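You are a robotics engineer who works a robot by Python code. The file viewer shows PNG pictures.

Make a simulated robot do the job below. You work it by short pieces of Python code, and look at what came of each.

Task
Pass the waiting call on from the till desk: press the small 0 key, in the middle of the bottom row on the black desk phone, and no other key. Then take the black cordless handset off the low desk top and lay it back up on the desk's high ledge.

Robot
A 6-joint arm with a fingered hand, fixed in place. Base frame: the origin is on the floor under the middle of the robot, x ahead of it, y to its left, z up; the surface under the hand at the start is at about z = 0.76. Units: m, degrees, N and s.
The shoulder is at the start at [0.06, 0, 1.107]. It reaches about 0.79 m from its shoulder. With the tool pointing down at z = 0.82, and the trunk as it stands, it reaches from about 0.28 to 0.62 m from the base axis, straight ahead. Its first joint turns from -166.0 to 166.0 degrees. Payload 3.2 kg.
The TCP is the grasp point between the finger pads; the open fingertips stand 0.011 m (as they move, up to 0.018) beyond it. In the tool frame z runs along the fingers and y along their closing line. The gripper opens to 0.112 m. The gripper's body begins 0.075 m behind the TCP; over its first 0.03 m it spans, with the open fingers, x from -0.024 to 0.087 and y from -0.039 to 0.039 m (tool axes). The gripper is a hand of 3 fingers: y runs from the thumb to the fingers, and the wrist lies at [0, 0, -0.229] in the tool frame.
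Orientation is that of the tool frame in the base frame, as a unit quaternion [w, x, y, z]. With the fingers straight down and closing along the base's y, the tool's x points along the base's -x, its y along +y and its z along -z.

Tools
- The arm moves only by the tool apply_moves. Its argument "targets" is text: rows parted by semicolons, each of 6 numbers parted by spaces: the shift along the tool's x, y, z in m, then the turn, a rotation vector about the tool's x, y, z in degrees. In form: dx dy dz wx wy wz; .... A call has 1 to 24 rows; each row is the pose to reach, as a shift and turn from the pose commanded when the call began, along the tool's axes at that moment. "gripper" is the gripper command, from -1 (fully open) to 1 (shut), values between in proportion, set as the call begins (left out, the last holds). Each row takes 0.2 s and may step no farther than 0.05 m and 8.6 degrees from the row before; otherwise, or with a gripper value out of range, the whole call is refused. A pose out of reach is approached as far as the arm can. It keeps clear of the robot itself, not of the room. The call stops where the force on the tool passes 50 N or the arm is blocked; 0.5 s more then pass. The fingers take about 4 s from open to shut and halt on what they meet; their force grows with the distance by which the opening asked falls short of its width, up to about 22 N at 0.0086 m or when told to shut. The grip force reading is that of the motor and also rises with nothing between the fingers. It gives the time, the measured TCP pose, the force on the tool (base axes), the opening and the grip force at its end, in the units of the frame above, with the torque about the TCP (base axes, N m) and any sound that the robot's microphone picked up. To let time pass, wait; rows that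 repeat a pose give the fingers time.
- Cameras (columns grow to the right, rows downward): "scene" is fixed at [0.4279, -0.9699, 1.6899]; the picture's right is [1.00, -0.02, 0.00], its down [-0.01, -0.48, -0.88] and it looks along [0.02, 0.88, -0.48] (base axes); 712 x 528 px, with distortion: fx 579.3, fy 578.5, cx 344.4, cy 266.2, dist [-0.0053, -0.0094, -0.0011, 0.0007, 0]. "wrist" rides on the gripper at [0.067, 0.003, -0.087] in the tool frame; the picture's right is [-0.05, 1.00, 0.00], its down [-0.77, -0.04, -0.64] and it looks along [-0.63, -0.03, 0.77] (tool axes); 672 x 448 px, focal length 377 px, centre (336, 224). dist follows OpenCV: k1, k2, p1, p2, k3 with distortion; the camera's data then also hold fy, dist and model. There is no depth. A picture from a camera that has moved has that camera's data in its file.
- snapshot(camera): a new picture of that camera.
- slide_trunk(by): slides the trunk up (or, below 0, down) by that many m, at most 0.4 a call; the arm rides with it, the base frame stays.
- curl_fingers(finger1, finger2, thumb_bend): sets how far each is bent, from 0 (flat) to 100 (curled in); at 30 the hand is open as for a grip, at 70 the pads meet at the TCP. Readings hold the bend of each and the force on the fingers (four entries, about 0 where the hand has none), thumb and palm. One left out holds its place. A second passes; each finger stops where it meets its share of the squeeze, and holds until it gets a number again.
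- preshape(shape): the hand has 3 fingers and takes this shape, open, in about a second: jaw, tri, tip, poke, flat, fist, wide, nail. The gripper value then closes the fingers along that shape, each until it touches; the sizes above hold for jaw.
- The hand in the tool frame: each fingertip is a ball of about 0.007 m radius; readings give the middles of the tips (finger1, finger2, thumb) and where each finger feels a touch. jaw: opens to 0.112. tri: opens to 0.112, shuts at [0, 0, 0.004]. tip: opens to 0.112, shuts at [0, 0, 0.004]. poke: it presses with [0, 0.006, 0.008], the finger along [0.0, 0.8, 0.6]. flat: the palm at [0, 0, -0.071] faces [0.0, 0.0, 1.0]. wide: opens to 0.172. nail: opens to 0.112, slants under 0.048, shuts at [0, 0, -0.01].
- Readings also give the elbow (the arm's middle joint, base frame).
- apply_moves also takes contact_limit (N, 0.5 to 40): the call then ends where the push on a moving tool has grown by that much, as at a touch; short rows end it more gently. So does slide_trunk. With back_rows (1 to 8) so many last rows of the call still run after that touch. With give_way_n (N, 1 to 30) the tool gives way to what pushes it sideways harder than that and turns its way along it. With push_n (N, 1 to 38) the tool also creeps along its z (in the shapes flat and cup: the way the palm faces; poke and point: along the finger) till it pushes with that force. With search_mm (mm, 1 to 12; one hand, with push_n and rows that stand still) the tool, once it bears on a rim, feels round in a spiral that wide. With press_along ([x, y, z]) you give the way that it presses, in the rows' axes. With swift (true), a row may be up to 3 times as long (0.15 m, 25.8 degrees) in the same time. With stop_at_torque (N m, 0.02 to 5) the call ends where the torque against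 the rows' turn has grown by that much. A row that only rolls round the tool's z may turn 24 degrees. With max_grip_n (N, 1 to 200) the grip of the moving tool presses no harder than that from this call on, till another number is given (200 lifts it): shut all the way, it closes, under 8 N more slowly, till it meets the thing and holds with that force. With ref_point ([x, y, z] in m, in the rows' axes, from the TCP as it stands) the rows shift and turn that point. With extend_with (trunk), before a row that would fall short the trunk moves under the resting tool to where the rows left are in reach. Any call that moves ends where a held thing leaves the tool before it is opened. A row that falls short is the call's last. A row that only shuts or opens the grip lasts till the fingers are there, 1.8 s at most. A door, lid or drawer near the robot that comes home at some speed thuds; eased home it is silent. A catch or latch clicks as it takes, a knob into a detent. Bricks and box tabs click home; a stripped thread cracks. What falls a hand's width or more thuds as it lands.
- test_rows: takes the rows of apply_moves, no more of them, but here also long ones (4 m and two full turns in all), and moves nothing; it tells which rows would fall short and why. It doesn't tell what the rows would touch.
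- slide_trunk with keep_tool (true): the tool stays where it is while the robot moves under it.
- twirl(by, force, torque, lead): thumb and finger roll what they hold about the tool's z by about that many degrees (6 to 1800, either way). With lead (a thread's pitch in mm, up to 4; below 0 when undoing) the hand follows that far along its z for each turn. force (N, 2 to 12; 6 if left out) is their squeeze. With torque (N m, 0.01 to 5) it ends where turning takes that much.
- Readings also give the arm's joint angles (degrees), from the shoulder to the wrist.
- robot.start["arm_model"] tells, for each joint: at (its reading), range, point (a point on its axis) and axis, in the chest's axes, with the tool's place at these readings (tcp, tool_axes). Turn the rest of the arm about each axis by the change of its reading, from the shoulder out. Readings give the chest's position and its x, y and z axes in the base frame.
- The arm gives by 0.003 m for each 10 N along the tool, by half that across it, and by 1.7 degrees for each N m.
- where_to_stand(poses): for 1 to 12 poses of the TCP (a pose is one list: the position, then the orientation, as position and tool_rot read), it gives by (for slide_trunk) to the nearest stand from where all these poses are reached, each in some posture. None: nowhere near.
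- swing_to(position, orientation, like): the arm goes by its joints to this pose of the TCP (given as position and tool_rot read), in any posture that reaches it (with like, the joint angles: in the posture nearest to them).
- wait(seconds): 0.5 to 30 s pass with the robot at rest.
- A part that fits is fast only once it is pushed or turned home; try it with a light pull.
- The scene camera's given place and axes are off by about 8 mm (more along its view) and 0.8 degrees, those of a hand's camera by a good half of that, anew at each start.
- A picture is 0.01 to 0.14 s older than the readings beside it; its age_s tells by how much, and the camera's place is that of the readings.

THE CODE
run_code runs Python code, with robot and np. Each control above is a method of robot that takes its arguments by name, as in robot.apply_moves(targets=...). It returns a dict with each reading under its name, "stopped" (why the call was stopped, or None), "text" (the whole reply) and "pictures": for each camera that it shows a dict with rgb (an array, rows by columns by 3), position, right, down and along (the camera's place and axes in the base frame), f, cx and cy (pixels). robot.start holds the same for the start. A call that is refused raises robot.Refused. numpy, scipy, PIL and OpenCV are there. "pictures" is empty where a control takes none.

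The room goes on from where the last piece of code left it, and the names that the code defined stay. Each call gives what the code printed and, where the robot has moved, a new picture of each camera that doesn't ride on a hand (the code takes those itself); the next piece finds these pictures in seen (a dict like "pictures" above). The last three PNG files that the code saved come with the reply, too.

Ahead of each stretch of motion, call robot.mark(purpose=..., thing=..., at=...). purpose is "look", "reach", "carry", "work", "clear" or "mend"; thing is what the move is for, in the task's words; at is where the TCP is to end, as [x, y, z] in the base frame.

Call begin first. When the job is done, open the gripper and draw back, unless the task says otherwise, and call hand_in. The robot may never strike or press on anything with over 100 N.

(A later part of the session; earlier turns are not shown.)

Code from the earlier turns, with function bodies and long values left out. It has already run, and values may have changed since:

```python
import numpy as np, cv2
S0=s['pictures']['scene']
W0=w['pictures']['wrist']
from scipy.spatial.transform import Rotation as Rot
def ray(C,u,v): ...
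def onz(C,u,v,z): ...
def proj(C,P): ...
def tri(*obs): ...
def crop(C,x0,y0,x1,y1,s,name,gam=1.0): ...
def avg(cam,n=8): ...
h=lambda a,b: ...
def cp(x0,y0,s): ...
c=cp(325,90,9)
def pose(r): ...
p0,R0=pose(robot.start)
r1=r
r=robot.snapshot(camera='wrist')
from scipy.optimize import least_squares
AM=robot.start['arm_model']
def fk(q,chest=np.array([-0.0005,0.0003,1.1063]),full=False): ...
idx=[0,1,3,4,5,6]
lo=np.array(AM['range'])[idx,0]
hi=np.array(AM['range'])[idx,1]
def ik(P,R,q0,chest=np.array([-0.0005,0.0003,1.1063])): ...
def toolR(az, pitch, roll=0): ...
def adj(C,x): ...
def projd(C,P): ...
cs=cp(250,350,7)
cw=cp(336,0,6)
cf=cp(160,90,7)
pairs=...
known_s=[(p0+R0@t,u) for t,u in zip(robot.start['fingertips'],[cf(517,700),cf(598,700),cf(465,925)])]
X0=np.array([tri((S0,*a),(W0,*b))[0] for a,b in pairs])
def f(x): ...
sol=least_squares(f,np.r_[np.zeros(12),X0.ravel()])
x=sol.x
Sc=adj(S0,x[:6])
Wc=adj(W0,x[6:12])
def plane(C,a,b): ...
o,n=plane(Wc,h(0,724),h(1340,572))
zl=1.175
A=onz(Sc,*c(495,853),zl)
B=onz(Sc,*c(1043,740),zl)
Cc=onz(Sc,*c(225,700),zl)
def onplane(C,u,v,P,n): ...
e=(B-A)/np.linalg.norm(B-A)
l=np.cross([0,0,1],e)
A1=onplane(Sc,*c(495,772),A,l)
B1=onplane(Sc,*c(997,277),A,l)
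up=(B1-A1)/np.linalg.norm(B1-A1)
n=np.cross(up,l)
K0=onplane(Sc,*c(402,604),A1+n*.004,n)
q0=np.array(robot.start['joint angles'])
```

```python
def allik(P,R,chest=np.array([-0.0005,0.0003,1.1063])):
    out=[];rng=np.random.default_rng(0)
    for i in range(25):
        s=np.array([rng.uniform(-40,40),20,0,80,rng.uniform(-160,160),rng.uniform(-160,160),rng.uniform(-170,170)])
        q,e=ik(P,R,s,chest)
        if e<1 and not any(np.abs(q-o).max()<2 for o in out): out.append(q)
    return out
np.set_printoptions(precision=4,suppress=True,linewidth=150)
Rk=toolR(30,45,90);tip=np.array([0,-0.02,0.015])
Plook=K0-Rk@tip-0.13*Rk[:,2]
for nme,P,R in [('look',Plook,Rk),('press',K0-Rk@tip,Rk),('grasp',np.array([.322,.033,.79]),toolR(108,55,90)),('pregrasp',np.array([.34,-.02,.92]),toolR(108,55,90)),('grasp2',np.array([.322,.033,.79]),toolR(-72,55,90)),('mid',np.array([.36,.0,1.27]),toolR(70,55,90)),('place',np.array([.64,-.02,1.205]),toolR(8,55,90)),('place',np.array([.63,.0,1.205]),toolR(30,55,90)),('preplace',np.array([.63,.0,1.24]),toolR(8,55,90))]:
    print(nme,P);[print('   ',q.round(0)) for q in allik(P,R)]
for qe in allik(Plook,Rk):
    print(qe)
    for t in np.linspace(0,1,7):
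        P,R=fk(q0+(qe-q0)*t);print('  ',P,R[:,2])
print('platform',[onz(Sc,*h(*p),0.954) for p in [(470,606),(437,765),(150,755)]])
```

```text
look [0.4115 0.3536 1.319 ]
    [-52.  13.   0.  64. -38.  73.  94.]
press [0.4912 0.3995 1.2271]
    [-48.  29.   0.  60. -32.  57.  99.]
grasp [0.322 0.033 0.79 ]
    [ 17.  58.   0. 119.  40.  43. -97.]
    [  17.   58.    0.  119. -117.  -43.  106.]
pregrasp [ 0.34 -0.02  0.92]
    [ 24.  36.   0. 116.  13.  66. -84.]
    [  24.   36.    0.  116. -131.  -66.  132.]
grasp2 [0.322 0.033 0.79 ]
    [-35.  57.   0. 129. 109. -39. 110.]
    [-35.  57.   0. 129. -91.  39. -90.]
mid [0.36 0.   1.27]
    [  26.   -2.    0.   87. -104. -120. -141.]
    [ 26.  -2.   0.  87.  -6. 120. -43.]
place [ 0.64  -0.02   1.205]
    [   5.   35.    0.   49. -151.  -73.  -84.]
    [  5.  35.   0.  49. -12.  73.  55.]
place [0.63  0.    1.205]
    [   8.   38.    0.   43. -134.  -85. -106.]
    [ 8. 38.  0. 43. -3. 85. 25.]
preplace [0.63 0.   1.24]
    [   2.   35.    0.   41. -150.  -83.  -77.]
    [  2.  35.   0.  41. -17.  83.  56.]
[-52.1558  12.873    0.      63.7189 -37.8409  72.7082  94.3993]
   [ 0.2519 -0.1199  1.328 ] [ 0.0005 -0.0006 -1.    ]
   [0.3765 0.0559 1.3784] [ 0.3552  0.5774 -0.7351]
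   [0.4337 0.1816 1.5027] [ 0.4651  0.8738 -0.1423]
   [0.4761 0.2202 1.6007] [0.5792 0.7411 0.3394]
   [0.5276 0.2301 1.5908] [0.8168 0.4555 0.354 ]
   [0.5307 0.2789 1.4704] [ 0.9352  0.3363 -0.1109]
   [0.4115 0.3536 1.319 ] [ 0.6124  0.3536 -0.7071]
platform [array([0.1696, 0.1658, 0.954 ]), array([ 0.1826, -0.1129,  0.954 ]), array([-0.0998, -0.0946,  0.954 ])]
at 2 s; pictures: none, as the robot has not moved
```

```python
cmd=[p0.copy(),R0.copy()]
def rows_of(poses,base=None):
    P0,Rb=base or cmd
    return '; '.join(' '.join('%.5f'%v for v in np.r_[Rb.T@(P-P0),np.degrees(Rot.from_matrix(Rb.T@R).as_rotvec())]) for P,R in poses)
def steps(poses):
    pr=cmd;o=[]
    for P,R in poses:
        o.append((np.linalg.norm(P-pr[0]),np.degrees(Rot.from_matrix(pr[1].T@R).magnitude())));pr=(P,R)
    return np.array(o)
def quat(R):
    q=Rot.from_matrix(R).as_quat();return [q[3],q[0],q[1],q[2]]
Rk=toolR(32,42,90);Plook=K0-Rk@tip-0.12*Rk[:,2]+np.array([0,0,0.02])
qe=allik(Plook,Rk)[0];print(Plook,qe)
def jp(t,qs):
    q=q0+(qe-q0)*t;Pt=p0+(Plook-p0)*t+np.array([0.10,0,0.06])*np.sin(np.pi*t)
    def f(x):
        qq=q.copy();qq[[0,1,3]]=x;return (fk(qq)[0]-Pt)*1000
    s=least_squares(f,qs[[0,1,3]]);q[[0,1,3]]=s.x;return q
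Q=[q0]
for t in np.linspace(0,1,201)[1:]:Q.append(jp(t,Q[-1]))
F=[fk(q) for q in Q];ang=np.r_[0,np.cumsum([np.degrees(Rot.from_matrix(a[1].T@b[1]).magnitude()) for a,b in zip(F,F[1:])])];print(ang[-1])
ii=[int(np.argmin(abs(ang-a))) for a in np.linspace(0,ang[-1],25)[1:]]
path=[F[i] for i in ii]
for i in ii:print(Q[i].round(0),F[i][0])
print(steps(path).max(0))
print(robot.test_rows(targets=rows_of(path))['text'])
```

```text
[0.4159 0.352  1.3268] [-51.0043  10.882    0.      66.6713 -35.0986  67.1054  93.8843]
201.20928919916523
[  34.   -5.    0.   66. -104. -158.  131.] [ 0.263  -0.1086  1.3337]
[  37.   -6.    0.   67. -102. -151.  130.] [ 0.2773 -0.0944  1.3392]
[  39.   -7.    0.   69. -100. -144.  129.] [ 0.2914 -0.0802  1.3446]
[  41.   -9.    0.   73.  -98. -137.  128.] [ 0.3053 -0.0661  1.35  ]
[  42.  -10.    0.   77.  -96. -130.  127.] [ 0.3189 -0.0519  1.3551]
[  42.  -12.    0.   82.  -93. -122.  125.] [ 0.3343 -0.0354  1.3608]
[  42.  -14.    0.   87.  -91. -115.  124.] [ 0.3469 -0.0212  1.3653]
[  41.  -16.    0.   93.  -89. -108.  123.] [ 0.359  -0.007   1.3695]
[  38.  -17.    0.   98.  -86. -100.  122.] [0.3724 0.0095 1.374 ]
[ 34. -19.   0. 104. -84. -91. 120.] [0.3865 0.0284 1.3785]
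[ 29. -20.   0. 109. -81. -82. 119.] [0.3993 0.0473 1.3821]
[ 23. -21.   0. 113. -78. -73. 117.] [0.4107 0.0662 1.3849]
[ 15. -21.   0. 117. -74. -61. 115.] [0.4229 0.0898 1.3871]
[  5. -21.   0. 119. -70. -48. 113.] [0.4334 0.1158 1.3879]
[ -4. -20.   0. 119. -67. -36. 111.] [0.441  0.1418 1.3869]
[-14. -19.   0. 118. -63. -23. 109.] [0.4456 0.1678 1.3841]
[-23. -17.   0. 115. -58.  -9. 106.] [0.4475 0.1961 1.3792]
[-31. -15.   0. 111. -55.   4. 104.] [0.4466 0.2221 1.373 ]
[-37. -12.   0. 106. -51.  15. 102.] [0.4437 0.2457 1.3663]
[-43.  -8.   0. 100. -47.  27. 101.] [0.4393 0.2694 1.3585]
[-46.  -4.   0.  93. -44.  37.  99.] [0.4341 0.2906 1.3509]
[-49.   0.   0.  85. -41.  47.  97.] [0.4282 0.3119 1.3428]
[-50.   6.   0.  76. -38.  58.  95.] [0.4218 0.3331 1.3344]
[-51.  11.   0.  67. -35.  67.  94.] [0.4159 0.352  1.3268]
[0.0288 9.4977]
every row is in reach
fingertips at the last pose, as now bent (base frame): [[0.419, 0.339, 1.344], [0.408, 0.332, 1.329], [0.42, 0.328, 1.335]]
at 2 s; pictures: scene
```

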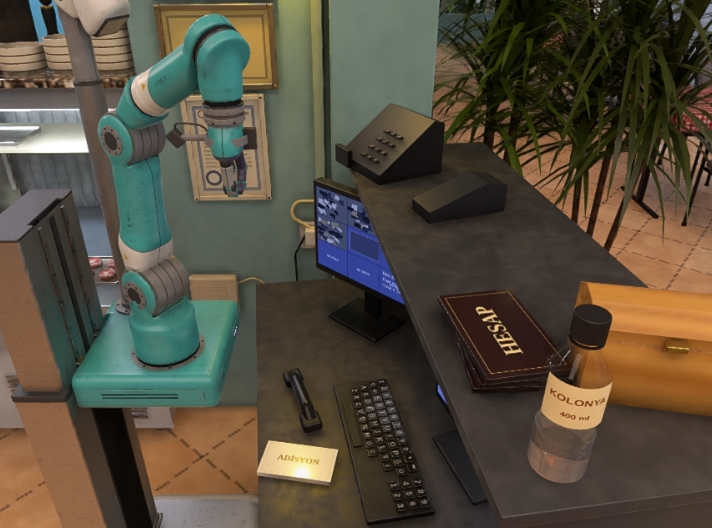

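```python
ts=np.interp(np.linspace(0,ang[-1],25)[1:],ang,np.linspace(0,1,201))
path=[fk(jp(t,Q[int(round(t*200))])) for t in ts];print(steps(path).max(0))
def go(poses,**kw):
    r=robot.apply_moves(targets=rows_of(poses),**kw)
    P,R=pose(r)
    if r['stopped'] is None: cmd[0],cmd[1]=poses[-1][0].copy(),poses[-1][1].copy()
    else: cmd[0],cmd[1]=P,R
    print(r['text']);print('off',P-poses[-1][0],np.degrees(Rot.from_matrix(R@poses[-1][1].T).as_rotvec()))
    return r
robot.mark(purpose='reach',thing='0 key of the black desk phone',at=Plook.tolist())
r2=go(path)
WA2=avg('wrist');SA2=avg('scene');crop(WA2,0,0,672,448,2,'b.png',0.7)
```

```text
[0.0278 8.3836]
clock: 7.5
position: [0.4173, 0.3528, 1.3265]
tool_rot: [-0.111, 0.879, 0.253, 0.389]
ft_force: [0.2, 0.7, -0.2]
moment: [-0.01, 0.01, 0.01]
width: 0.0
grip_force: 0.0
shape: poke
bend: [81.0, 81.0, 34.0]
finger forces: [0.1, 0.1, 0.1, 0.0, 0.1, 0.0]
fingertips: [[0.0102, 0.0089, -0.0289], [-0.0097, 0.0091, -0.0277], [0.0001, 0.0, 0.0039]]
joint angles: [-50.9, 11.3, 0.0, 65.9, -35.0, 67.8, 93.2]
elbow: [0.1176, 0.0715, 1.3894]
joints allow a turn about the tool's z of: [70.0, -260.0]
trunk travel left (down, up): [-0.59, 0.0]
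chest position: [-0.0004, 0.0003, 1.1063]
chest axes: [[1.0, 0.0, 0.0], [0.0, 1.0, -0.0001], [0.0, 0.0001, 1.0]]
off [ 0.0014  0.0008 -0.0003] [-0.2333  0.1897  0.0713]
at 8 s; pictures: scene, b.png
```

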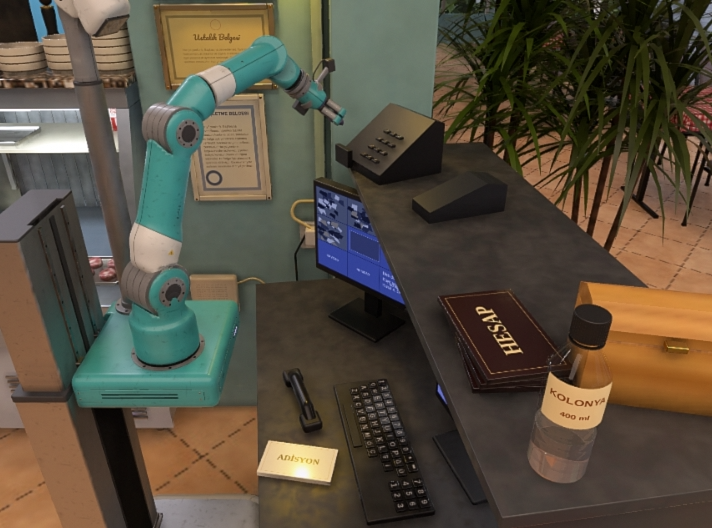

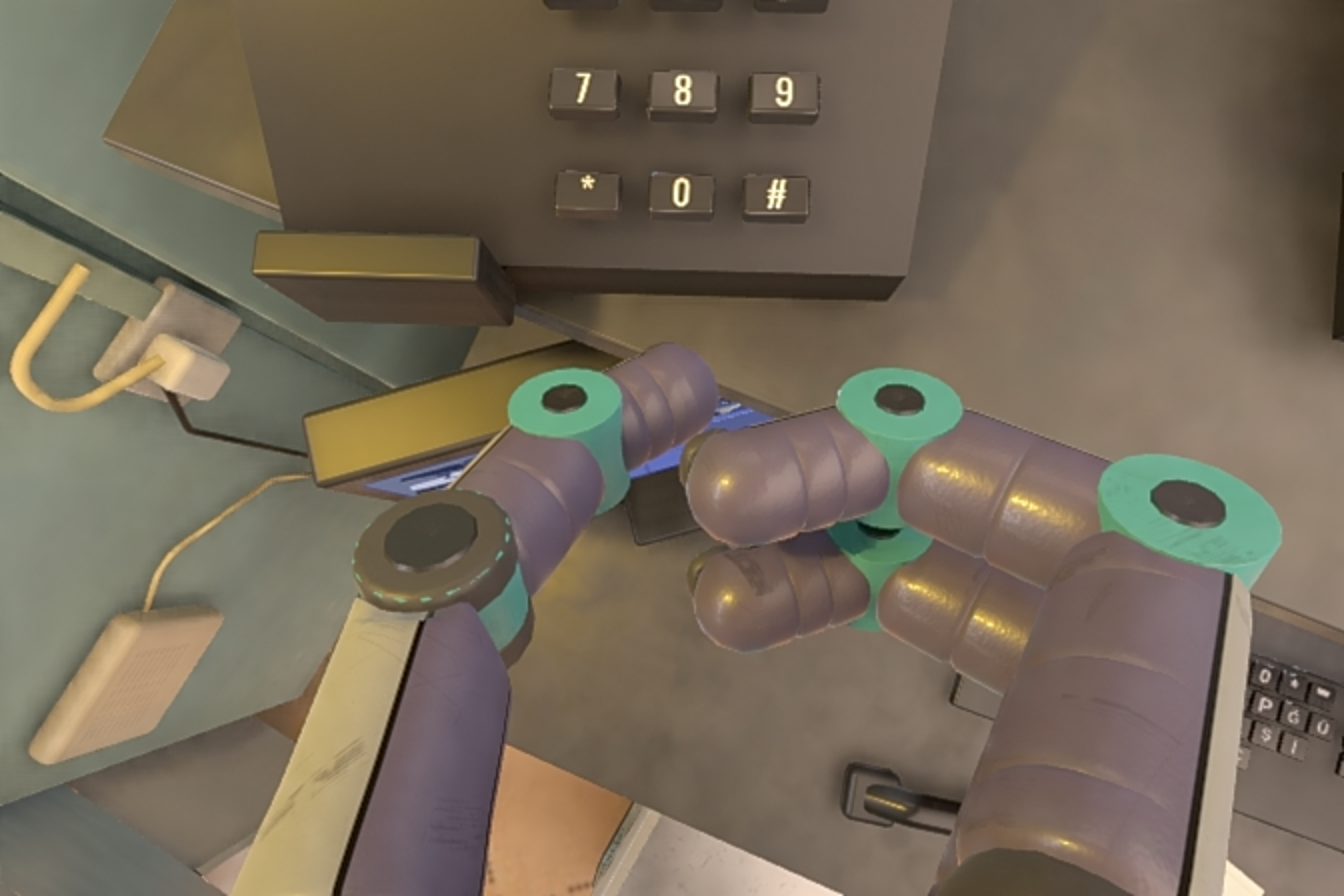

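```python
crop(WA2,260,20,470,160,6,'a.png',0.7)
crop(WA2,280,160,440,340,6,'b.png',0.7)
crop(SA2,310,85,410,185,10,'c.png',0.7)
p2,R2=pose(r2)
print({k:v for k,v in WA2.items() if k!='rgb'})
for t in r2['fingertips']:
    P=p2+R2@t;print(P,projd(Sc,P),2*projd(WA2,P))
print(tri((Sc,*c(402,604)),(adj(WA2,x[6:12]),*h(681,192))))
```

```text
{'position': array([0.4021, 0.339 , 1.4341]), 'right': array([ 0.505 , -0.8625, -0.0329]), 'down': array([-0.8567, -0.4961, -0.1413]), 'along': array([ 0.1055,  0.0995, -0.9895]), 'f': 377.0, 'cx': 336.0, 'cy': 224.0, 'age_s': 0.036}
[0.4097 0.3376 1.3535] [335.5845 110.5645] [744.2652 500.3063]
[0.3992 0.3308 1.338 ] [331.0157 118.3211] [742.7477 609.5071]
[0.4198 0.3544 1.324 ] [340.2676 121.5427] [667.3915 399.528 ]
(array([0.4902, 0.3966, 1.2256]), [0.0011441047124087778, 0.0011441047124085898])
at 8 s; pictures: a.png, b.png, c.png
```

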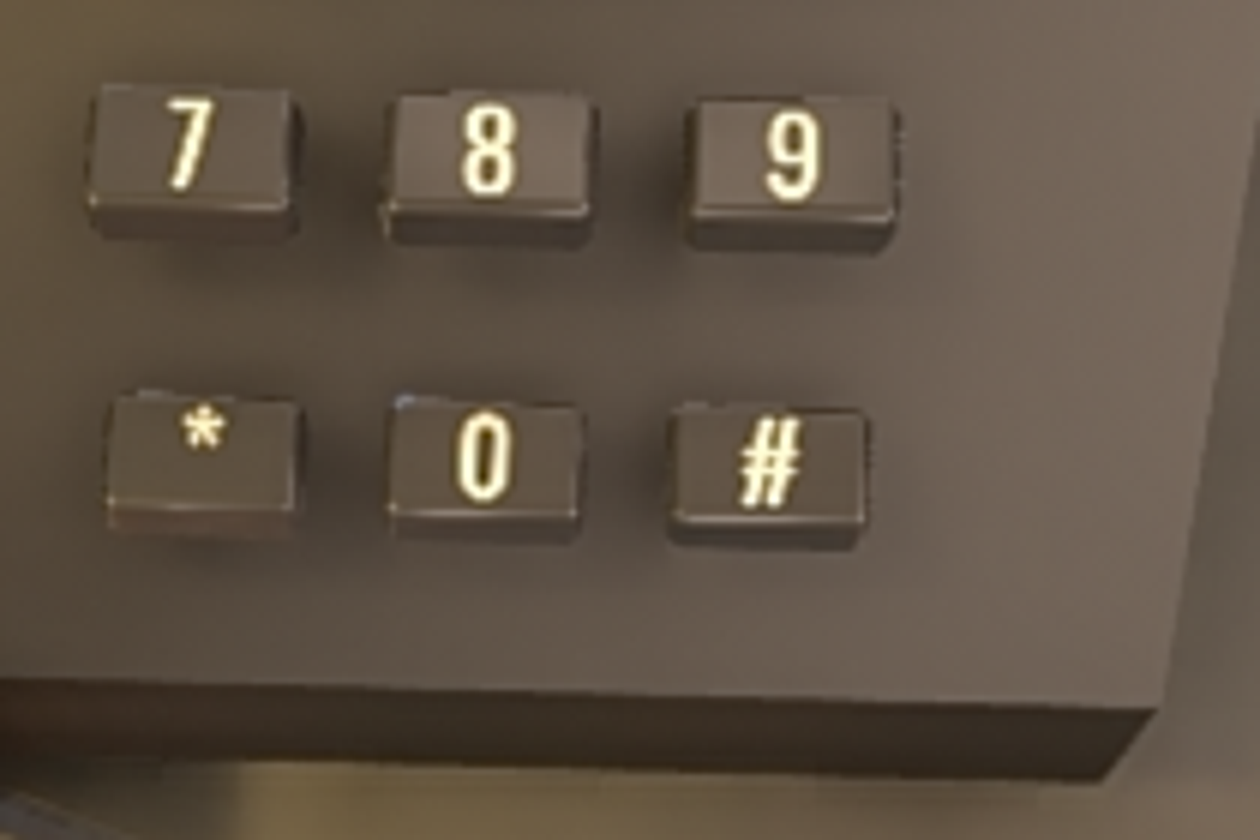

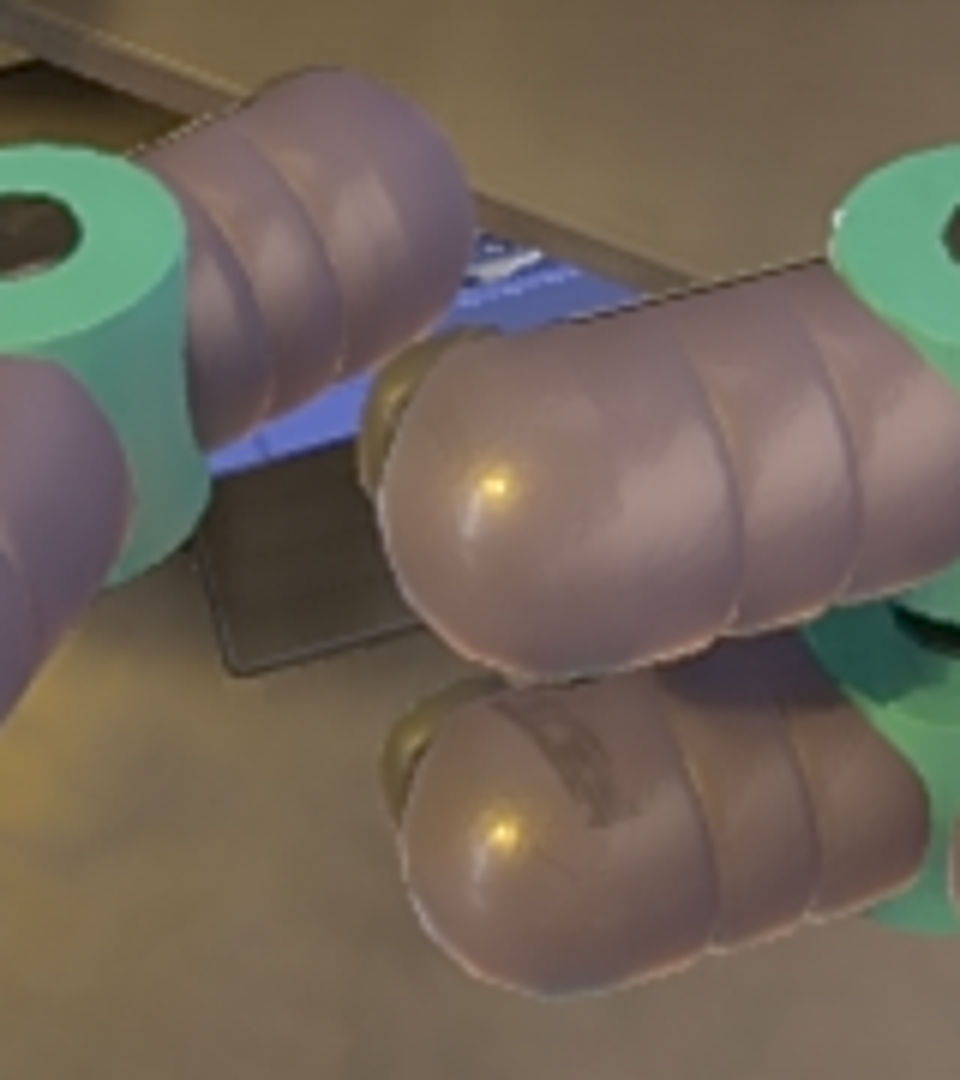

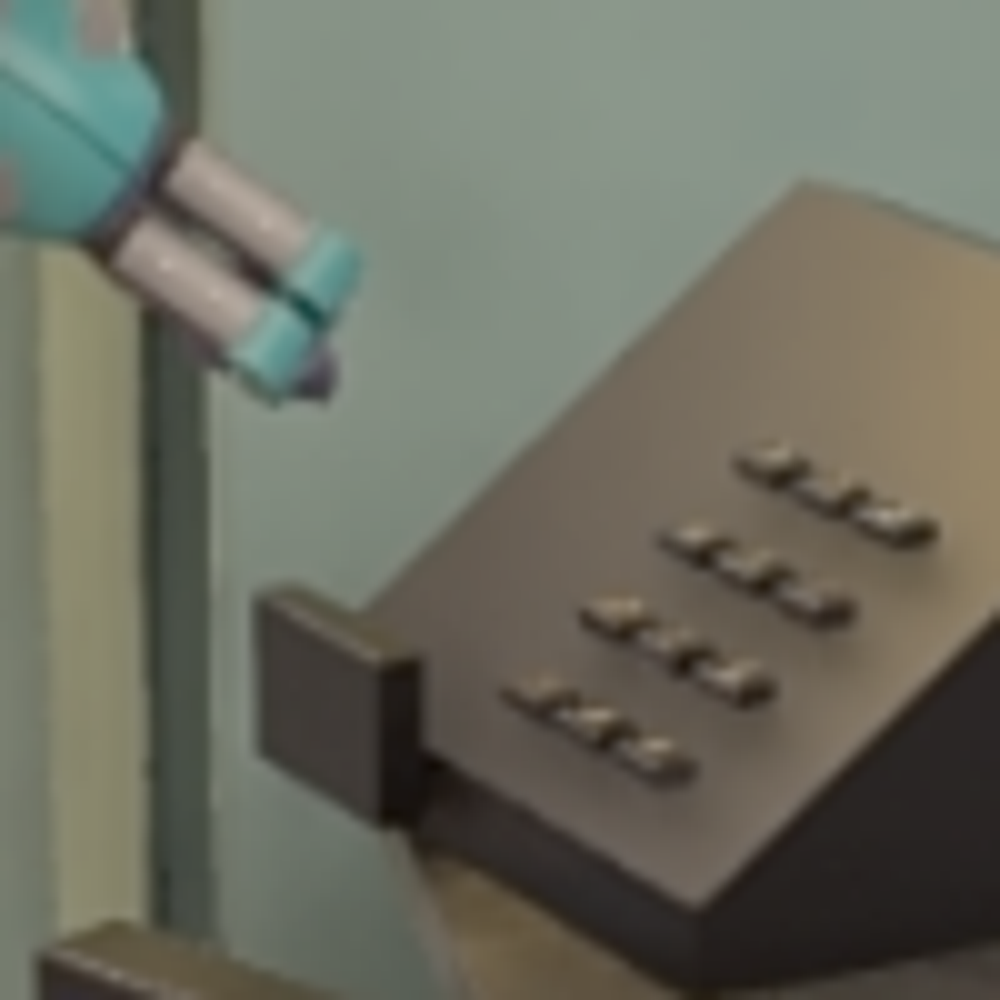

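```python
ca=cp(260,20,6);cb=cp(280,160,6);cc=cp(310,85,10)
CAM={'S':S0,'W0':W0,'W2':WA2}
OBS={('p%d'%i):[('S',a,.7),('W0',b,.7)] for i,(a,b) in enumerate(pairs)}
for k,s_,w_ in [('*',(345,578),(203,450)),('0',(402,604),(485,457)),('#',(460,632),(770,463)),('7',(415,508),(192,145)),('8',(473,538),(490,150)),('9',(532,567),(793,156)),('ct',(495,772),(1160,709)),('cb',(495,853),(1104,782))]:
    OBS[k]=[('S',c(*s_),.7),('W2',ca(*w_),.5)]
OBS['p9'].append(('W2',cb(235,672),1.))
OBS['lc']=[('W2',h(104,137),.5)];del OBS['lc']
KN=[('S',P,u,1.) for P,u in known_s]+[('S',p2+R2@r2['fingertips'][2],cc(310,375),.7)]
KN+=[('W2',p2+R2@t,cb(*u),2.) for t,u in zip(r2['fingertips'],[(555,510),(552,845),(335,205)])]
def cam(k,x): return adj(CAM[k],x[:6] if k=='S' else x[6:12])
def ba():
    global xc,PT
    names=list(OBS);X0=np.array([tri(*[(cam(k,x),*u) for k,u,s in OBS[n_]])[0] for n_ in names])
    def f(x):
        Cs={k:cam(k,x) for k in CAM};X=x[12:].reshape(-1,3)
        e=[x[:3]/.007,x[3:6]/np.radians(.7),x[6:9]/.004,x[9:12]/np.radians(.4)]
        for P,n_ in zip(X,names): e+=[(projd(Cs[k],P)-u)/s for k,u,s in OBS[n_]]
        for k,P,u,s in KN: e.append((projd(Cs[k],P)-u)/s)
        e.append((X[[0,1,2,8,9],2]-0.772)/.01)
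        return np.concatenate(e)
    sol=least_squares(f,np.r_[x[:12],X0.ravel()]);xc=sol.x;PT=dict(zip(names,xc[12:].reshape(-1,3)))
    print('cost',sol.cost,xc[:3],np.degrees(xc[3:6]),xc[6:9],np.degrees(xc[9:12]))
    for n_ in names: print(n_,PT[n_],[(k,(projd(cam(k,xc),PT[n_])-u).round(1).tolist()) for k,u,s in OBS[n_]])
    for k,P,u,s in KN: print(k,(projd(cam(k,xc),P)-u).round(1))
ba()
KP=np.array([PT[k] for k in '*0#789']);n=np.linalg.svd(KP-KP.mean(0))[2][2];n*=np.sign(n[2]);print(n,np.degrees(np.arccos(n[2])),np.degrees(np.arctan2(-n[1],-n[0])),np.linalg.norm(PT['0']-PT['#']))
```

```text
cost 11.813954190489337 [-0.003   0.0004  0.0044] [-0.6893 -0.8881 -0.2011] [-0.0006  0.0006 -0.0018] [-0.3268  0.211   0.1435]
p0 [ 0.411  -0.1095  0.7704] [('S', [0.2, -0.1]), ('W0', [-0.1, -0.2])]
p1 [ 0.3967 -0.1939  0.7716] [('S', [0.0, -0.0]), ('W0', [-0.0, -0.0])]
p2 [0.3998 0.0869 0.7725] [('S', [-0.3, 0.2]), ('W0', [0.1, 0.2])]
p3 [0.4484 0.0588 0.7805] [('S', [0.3, -0.2]), ('W0', [-0.1, -0.2])]
p4 [0.4559 0.0128 0.7799] [('S', [0.5, -0.3]), ('W0', [-0.2, -0.4])]
p5 [ 0.4707 -0.0798  0.782 ] [('S', [0.5, -0.3]), ('W0', [-0.2, -0.4])]
p6 [ 0.571  -0.211   1.2095] [('S', [0.2, -0.4]), ('W0', [-0.1, -0.3])]
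p7 [ 0.6872 -0.1928  1.2053] [('S', [-0.3, 0.7]), ('W0', [0.2, 0.5])]
p8 [0.5061 0.2613 0.7715] [('S', [-0.8, 0.8]), ('W0', [0.3, 0.7])]
p9 [0.3814 0.3859 0.7659] [('S', [0.1, 0.0]), ('W0', [0.1, 0.1]), ('W2', [-0.0, 0.3])]
* [0.4765 0.419  1.2274] [('S', [0.8, -0.3]), ('W2', [-0.0, 0.1])]
0 [0.4894 0.3945 1.2274] [('S', [0.1, -0.1]), ('W2', [-0.0, 0.0])]
# [0.5026 0.3701 1.2272] [('S', [-0.4, 0.2]), ('W2', [0.0, -0.0])]
7 [0.4955 0.4289 1.244 ] [('S', [0.7, -0.4]), ('W2', [-0.0, 0.1])]
8 [0.5092 0.4051 1.2425] [('S', [0.3, -0.2]), ('W2', [-0.0, 0.0])]
9 [0.5227 0.3807 1.2418] [('S', [-0.1, 0.1]), ('W2', [0.0, -0.0])]
ct [0.5096 0.3244 1.2047] [('S', [-0.5, 0.2]), ('W2', [0.0, -0.1])]
cb [0.5095 0.3244 1.1819] [('S', [-0.8, 0.4]), ('W2', [0.1, -0.1])]
S [-0.3 -0. ]
S [-0.1  0.3]
S [-0.  -0.6]
S [-0.1 -0.1]
W2 [ 0.6 -0. ]
W2 [ 0.2 -1.9]
W2 [-1.2  2.2]
[-0.493  -0.2906  0.82  ] 34.91246592006089 30.517819876836903 0.027736268847343894
at 8 s; pictures: none, as the robot has not moved
```

```python
from scipy.spatial.transform import Slerp
def line(P,R,N,ease=True,frm=None):
    P0,Rb=frm or cmd;sl=Slerp([0,1],Rot.from_matrix([Rb,R]));t=np.linspace(0,1,N+1)[1:]
    if ease:t=.5*t+.5*(3*t**2-2*t**3)
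    return [(P0+(P-P0)*s,sl(min(s,1)).as_matrix()) for s in t]
a_,s_=np.radians([28.5,36]);n=np.array([-np.sin(s_)*np.cos(a_),-np.sin(s_)*np.sin(a_),np.cos(s_)])
ball=np.array([0,0,0.004]);Rp=toolR(31,47,90)
Ppre=PT['0']+n*0.022-Rp@ball
path=line(Ppre,Rp,7);print(steps(path).max(0),ik(Ppre-0.025*n,Rp,r2['joint angles']))
t=robot.test_rows(targets=rows_of(path+[(Ppre-0.025*n,Rp)]))['text'];print(t)
if t.startswith('every'):
    robot.mark(purpose='reach',thing='0 key of the black desk phone',at=Ppre.tolist())
    r3=go(path)
    WA3=avg('wrist');SA3=avg('scene');crop(WA3,0,0,672,448,2,'a.png',0.7);crop(WA3,210,30,460,230,5,'b.png',0.7);crop(SA3,320,95,420,195,10,'c.png',0.7)
```

```text
[0.0186 0.9068] (array([-46.7203,  28.5567,   0.    ,  58.9522, -29.8284,  60.0902,  94.1407]), np.float64(5.280381032950009e-13))
every row is in reach
fingertips at the last pose, as now bent (base frame): [[0.484, 0.38, 1.254], [0.472, 0.373, 1.241], [0.492, 0.395, 1.224]]
clock: 9.9
position: [0.476, 0.3877, 1.2452]
tool_rot: [-0.099, 0.896, 0.25, 0.352]
ft_force: [0.7, 0.0, 0.3]
moment: [-0.01, -0.03, 0.03]
width: 0.0
grip_force: 0.0
shape: poke
bend: [81.0, 81.0, 34.0]
finger forces: [0.0, 0.1, 0.2, 0.1, 0.1, 0.0]
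fingertips: [[0.0102, 0.0089, -0.0289], [-0.0097, 0.0091, -0.0277], [0.0001, 0.0, 0.0039]]
joint angles: [-47.1, 25.7, 0.0, 59.6, -30.3, 62.8, 92.9]
elbow: [0.1677, 0.1173, 1.3576]
joints allow a turn about the tool's z of: [80.0, -260.0]
trunk travel left (down, up): [-0.59, 0.0]
chest position: [-0.0005, 0.0004, 1.1063]
chest axes: [[1.0, 0.0, 0.0001], [0.0, 1.0, -0.0001], [-0.0001, 0.0001, 1.0]]
off [ 0.0003  0.0007 -0.003 ] [0.0268 0.1119 0.2119]
at 10 s; pictures: scene, a.png, b.png, c.png
```

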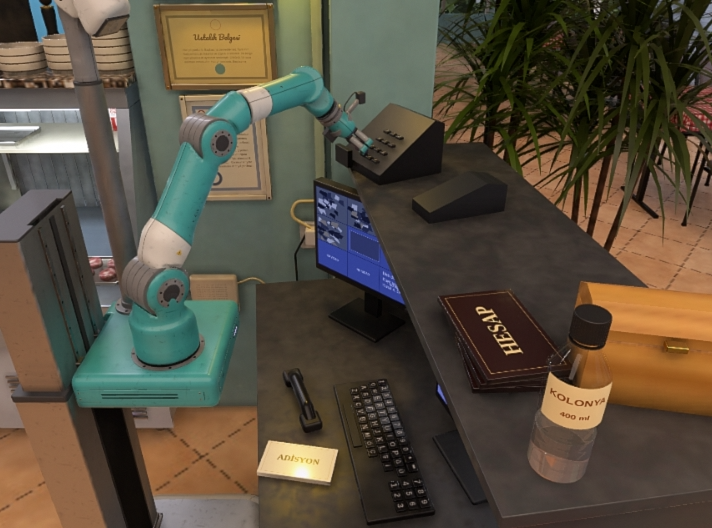

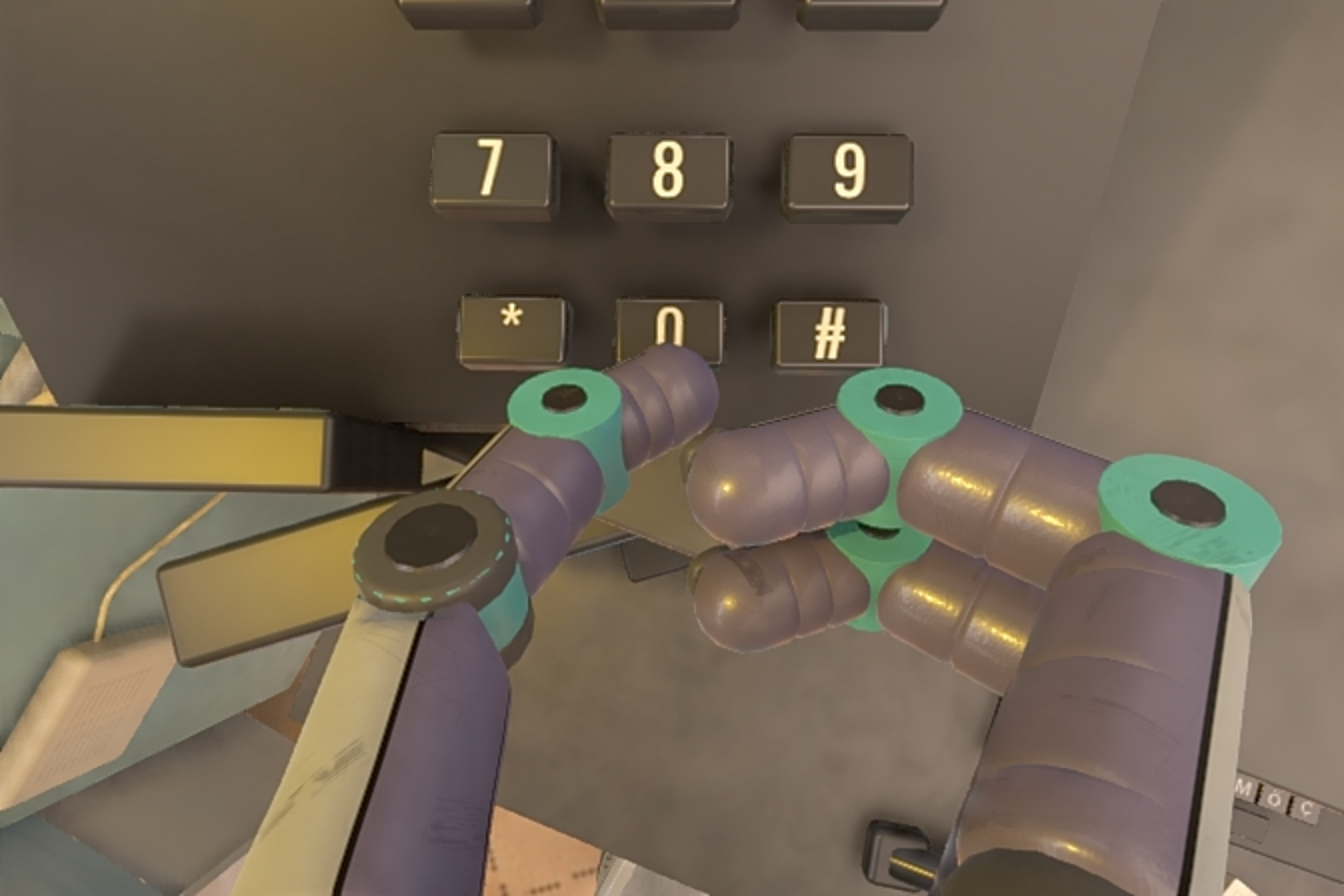

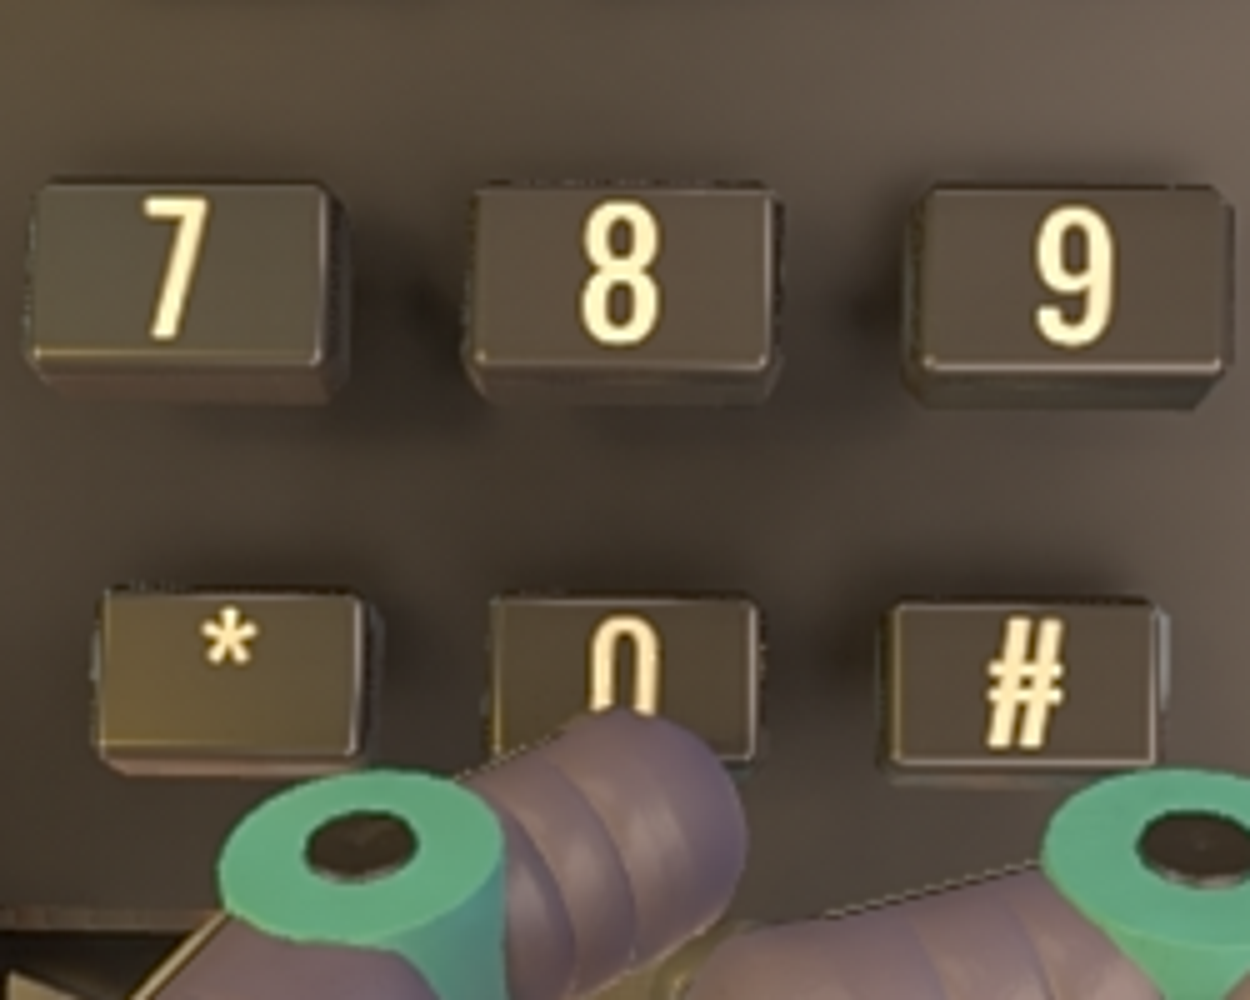

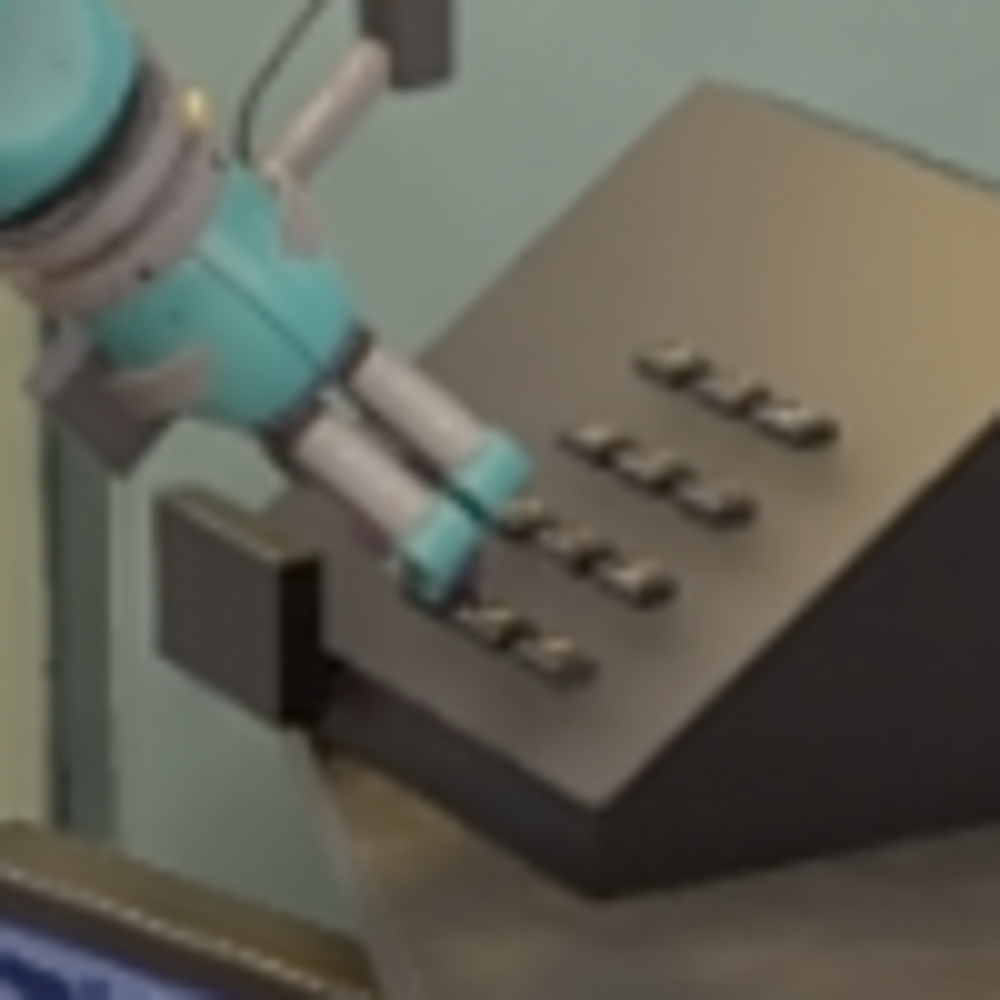

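```python
cd=cp(210,30,5);CAM['W3']=WA3
for k,u in [('*',(229,674)),('0',(624,680)),('#',(1025,683)),('7',(176,269)),('8',(620,273)),('9',(1075,277))]: OBS[k].append(('W3',cd(*u),.7))
ba()
p3,R3=pose(r3);print(WA3['position'],p3+R3@[0.067,0.003,-0.087])
lft=np.array([-np.sin(a_),np.cos(a_),0]);upf=np.cross(lft,n)
Kw=tri((cam('W2',xc),*ca(485,457)),(cam('W3',xc),*cd(624,680)));print(Kw)
for K in (PT['0'],Kw[0]):
    d=p3+R3@ball-K;print('ball rel key: left,up,normal',d@lft,d@upf,d@n)
o,dd=ray(cam('W3',xc),*cb(335,205));bb=o+dd*np.linalg.norm(p3+R3@ball-o);d=bb-PT['0'];print('visual',d@lft,d@upf,d@n)
```

```text
cost 17.90512264130287 [-0.0069  0.0024  0.006 ] [-0.646  -0.7241  0.1787] [-0.0005  0.0013 -0.0016] [0.0379 0.1353 0.5273]
p0 [ 0.4079 -0.1084  0.769 ] [('S', [0.1, -0.1]), ('W0', [-0.1, -0.1])]
p1 [ 0.393  -0.1928  0.7701] [('S', [-0.1, 0.0]), ('W0', [0.0, 0.0])]
p2 [0.398  0.0883 0.7711] [('S', [-0.2, 0.1]), ('W0', [0.1, 0.2])]
p3 [0.4464 0.0598 0.7789] [('S', [0.3, -0.2]), ('W0', [-0.1, -0.2])]
p4 [0.4536 0.0137 0.7783] [('S', [0.5, -0.3]), ('W0', [-0.2, -0.4])]
p5 [ 0.4678 -0.0791  0.7803] [('S', [0.4, -0.3]), ('W0', [-0.2, -0.4])]
p6 [ 0.569  -0.2123  1.2076] [('S', [0.2, -0.3]), ('W0', [-0.1, -0.2])]
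p7 [ 0.6851 -0.1947  1.2028] [('S', [-0.4, 0.8]), ('W0', [0.3, 0.6])]
p8 [0.5055 0.2623 0.7698] [('S', [-0.7, 0.7]), ('W0', [0.3, 0.7])]
p9 [0.3822 0.3895 0.7635] [('S', [0.5, -0.0]), ('W0', [-0.1, 0.3]), ('W2', [-0.7, 1.0])]
* [0.4784 0.4202 1.2252] [('S', [0.8, -0.2]), ('W2', [-0.1, 0.0]), ('W3', [0.0, 0.1])]
0 [0.4914 0.3952 1.2253] [('S', [0.2, 0.1]), ('W2', [0.1, -0.0]), ('W3', [-0.2, 0.1])]
# [0.5045 0.3704 1.2252] [('S', [-0.3, 0.3]), ('W2', [0.3, -0.2]), ('W3', [-0.3, 0.2])]
7 [0.4983 0.4307 1.241 ] [('S', [0.9, -0.0]), ('W2', [-0.3, -0.3]), ('W3', [0.3, 0.4])]
8 [0.5116 0.4059 1.2403] [('S', [0.4, -0.0]), ('W2', [0.0, -0.1]), ('W3', [-0.1, 0.1])]
9 [0.5246 0.3806 1.2406] [('S', [-0.1, -0.1]), ('W2', [0.5, -0.1]), ('W3', [-0.6, 0.2])]
ct [0.5109 0.3243 1.2031] [('S', [-0.5, 0.3]), ('W2', [0.0, -0.1])]
cb [0.5107 0.3245 1.1803] [('S', [-0.8, 0.4]), ('W2', [0.0, -0.1])]
S [-0.4 -0.1]
S [-0.2  0.1]
S [ 0.4 -0.7]
S [-1.  -0.6]
W2 [ 0.8 -0.8]
W2 [ 0.8 -2.1]
W2 [-1.3  2.5]
[0.47   0.3774 1.3555] [0.4689 0.3797 1.3545]
(array([0.4914, 0.3953, 1.225 ]), [5.6385738457386884e-05, 5.638573845754482e-05])
ball rel key: left,up,normal 0.0008414656271141758 -0.0016439115540357956 0.0221882014072324
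ball rel key: left,up,normal 0.0008303192808857908 -0.0015464175212211565 0.022469685270263443
visual -0.0010633390166944695 3.0218388338990242e-05 0.021188698327143
at 10 s; pictures: none, as the robot has not moved
```

```python
M0=np.c_[W0['right'],W0['down'],W0['along']];Mt=R0.T@M0;ct=R0.T@(W0['position']-p0)
def toolpose(W):
    R=Rot.from_matrix(np.c_[W['right'],W['down'],W['along']]@Mt.T).as_matrix();return W['position']-R@ct,R
for W,(p,R) in [(WA2,(p2,R2)),(WA3,(p3,R3))]:
    P_,R_=toolpose(W);print(P_,P_-p,np.degrees(Rot.from_matrix(R_@R.T).as_rotvec()))
print('cmd',cmd[0], toolpose(robot.snapshot(camera='wrist')['pictures']['wrist'])[0])
p2,R2=toolpose(WA2);p3,R3=toolpose(WA3)
KN=[('S',P,u,1.) for P,u in known_s]+[('S',p2+R2@r2['fingertips'][2],cc(310,375),.7)]
KN+=[('W2',p2+R2@t,cb(*u),2.) for t,u in zip(r2['fingertips'],[(555,510),(552,845),(335,205)])]
ba()
d=p3+R3@ball-PT['0'];print('ball rel key: left,up,normal',d@lft,d@upf,d@n)
```

```text
[0.4164 0.3516 1.3264] [-0.0009 -0.0012 -0.0001] [-0.0396  0.0733  0.1355]
[0.4767 0.3856 1.2466] [ 0.0007 -0.0021  0.0014] [0.0986 0.0075 0.0913]
cmd [0.4757 0.387  1.2482] [0.4767 0.3856 1.2466]
cost 18.06907012933626 [-0.0066  0.0014  0.0076] [-0.6762 -0.7538  0.082 ] [ 0.0002  0.0028 -0.0016] [0.1241 0.1137 0.5099]
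p0 [ 0.4082 -0.108   0.7696] [('S', [0.1, -0.1]), ('W0', [-0.1, -0.1])]
p1 [ 0.3934 -0.1924  0.7708] [('S', [-0.1, 0.0]), ('W0', [0.0, 0.1])]
p2 [0.3982 0.0887 0.7715] [('S', [-0.2, 0.1]), ('W0', [0.1, 0.1])]
p3 [0.4465 0.0601 0.7795] [('S', [0.3, -0.2]), ('W0', [-0.1, -0.3])]
p4 [0.4538 0.014  0.7789] [('S', [0.5, -0.3]), ('W0', [-0.2, -0.4])]
p5 [ 0.468  -0.0787  0.7811] [('S', [0.4, -0.3]), ('W0', [-0.2, -0.4])]
p6 [ 0.5688 -0.2116  1.2085] [('S', [0.3, -0.4]), ('W0', [-0.1, -0.3])]
p7 [ 0.6846 -0.194   1.2036] [('S', [-0.4, 0.8]), ('W0', [0.3, 0.6])]
p8 [0.5054 0.2624 0.7706] [('S', [-0.7, 0.6]), ('W0', [0.3, 0.6])]
p9 [0.3821 0.389  0.7647] [('S', [0.5, -0.2]), ('W0', [-0.2, 0.2]), ('W2', [-0.8, 1.0])]
* [0.4775 0.4189 1.2256] [('S', [0.8, -0.2]), ('W2', [-0.0, 0.0]), ('W3', [-0.0, 0.1])]
0 [0.4904 0.394  1.2257] [('S', [0.2, 0.1]), ('W2', [0.2, -0.1]), ('W3', [-0.2, 0.1])]
# [0.5035 0.3692 1.2256] [('S', [-0.3, 0.4]), ('W2', [0.3, -0.2]), ('W3', [-0.3, 0.2])]
7 [0.4973 0.4294 1.2414] [('S', [0.9, -0.0]), ('W2', [-0.3, -0.2]), ('W3', [0.2, 0.4])]
8 [0.5105 0.4046 1.2408] [('S', [0.4, -0.0]), ('W2', [0.1, -0.0]), ('W3', [-0.1, 0.1])]
9 [0.5234 0.3794 1.241 ] [('S', [-0.1, -0.1]), ('W2', [0.5, -0.1]), ('W3', [-0.5, 0.1])]
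ct [0.5099 0.3233 1.2035] [('S', [-0.6, 0.3]), ('W2', [0.0, -0.1])]
cb [0.5098 0.3235 1.1808] [('S', [-0.9, 0.4]), ('W2', [0.1, -0.1])]
S [-0.3 -0.1]
S [-0.1  0.1]
S [ 0.3 -0.7]
S [-1.  -0.5]
W2 [ 0.9 -0.9]
W2 [ 1.  -1.9]
W2 [-1.4  2.7]
ball rel key: left,up,normal -0.0007151496718506566 -0.00023432040770336043 0.022456409038466005
at 10 s; pictures: none, as the robot has not moved
```

```python
Pb=cmd[0].copy();ds=[4,8,11,13]+list(np.arange(14,25.1,1.0))
path=[(Pb-n*d/1000,Rp) for d in ds]
robot.mark(purpose='work',thing='0 key of the black desk phone',at=(Pb-n*0.019).tolist())
r4=go(path,contact_limit=5)
W4=robot.snapshot(camera='wrist')['pictures']['wrist']
crop(W4,210,30,460,230,5,'b.png',0.7)
p4,R4=toolpose(W4);d=p4+R4@r4['fingertips'][2]-PT['0'];print('ball rel key',d@lft,d@upf,d@n,'Fn',np.array(r4['ft_force'])@n)
```

```text
clock: 12.2
position: [0.4833, 0.3898, 1.2378]
tool_rot: [-0.099, 0.896, 0.249, 0.353]
ft_force: [0.2, -1.9, 2.4]
moment: [0.01, -0.02, -0.01]
width: 0.0
grip_force: 0.1
shape: poke
bend: [81.0, 81.0, 34.0]
finger forces: [0.0, 0.0, 0.1, 0.0, 2.7, 0.1]
fingertips: [[0.0102, 0.0089, -0.0289], [-0.0097, 0.0091, -0.0277], [0.0008, 0.0004, 0.0037]]
touch: [-, -, [-0.0034, 0.0035, 0.0118]]
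joint angles: [-46.8, 27.5, 0.0, 58.6, -29.9, 61.8, 93.1]
elbow: [0.1762, 0.1202, 1.3536]
joints allow a turn about the tool's z of: [80.0, -260.0]
trunk travel left (down, up): [-0.59, 0.0]
chest position: [-0.0007, -0.0, 1.1063]
chest axes: [[1.0, -0.0002, 0.0003], [0.0002, 1.0, 0.0002], [-0.0003, -0.0002, 1.0]]
heard: click
stopped in row 9: the force on the tool changed by as much as was asked; the commanded pose now lies on the row's line, as far along as the tool got
off [-0.0053 -0.0042  0.0099] [0.0958 0.0203 0.0979]
ball rel key 0.000508230897259362 0.0018676203401146079 0.010123874790724486 Fn 2.3712167151801222
at 12 s; pictures: scene, b.png
```

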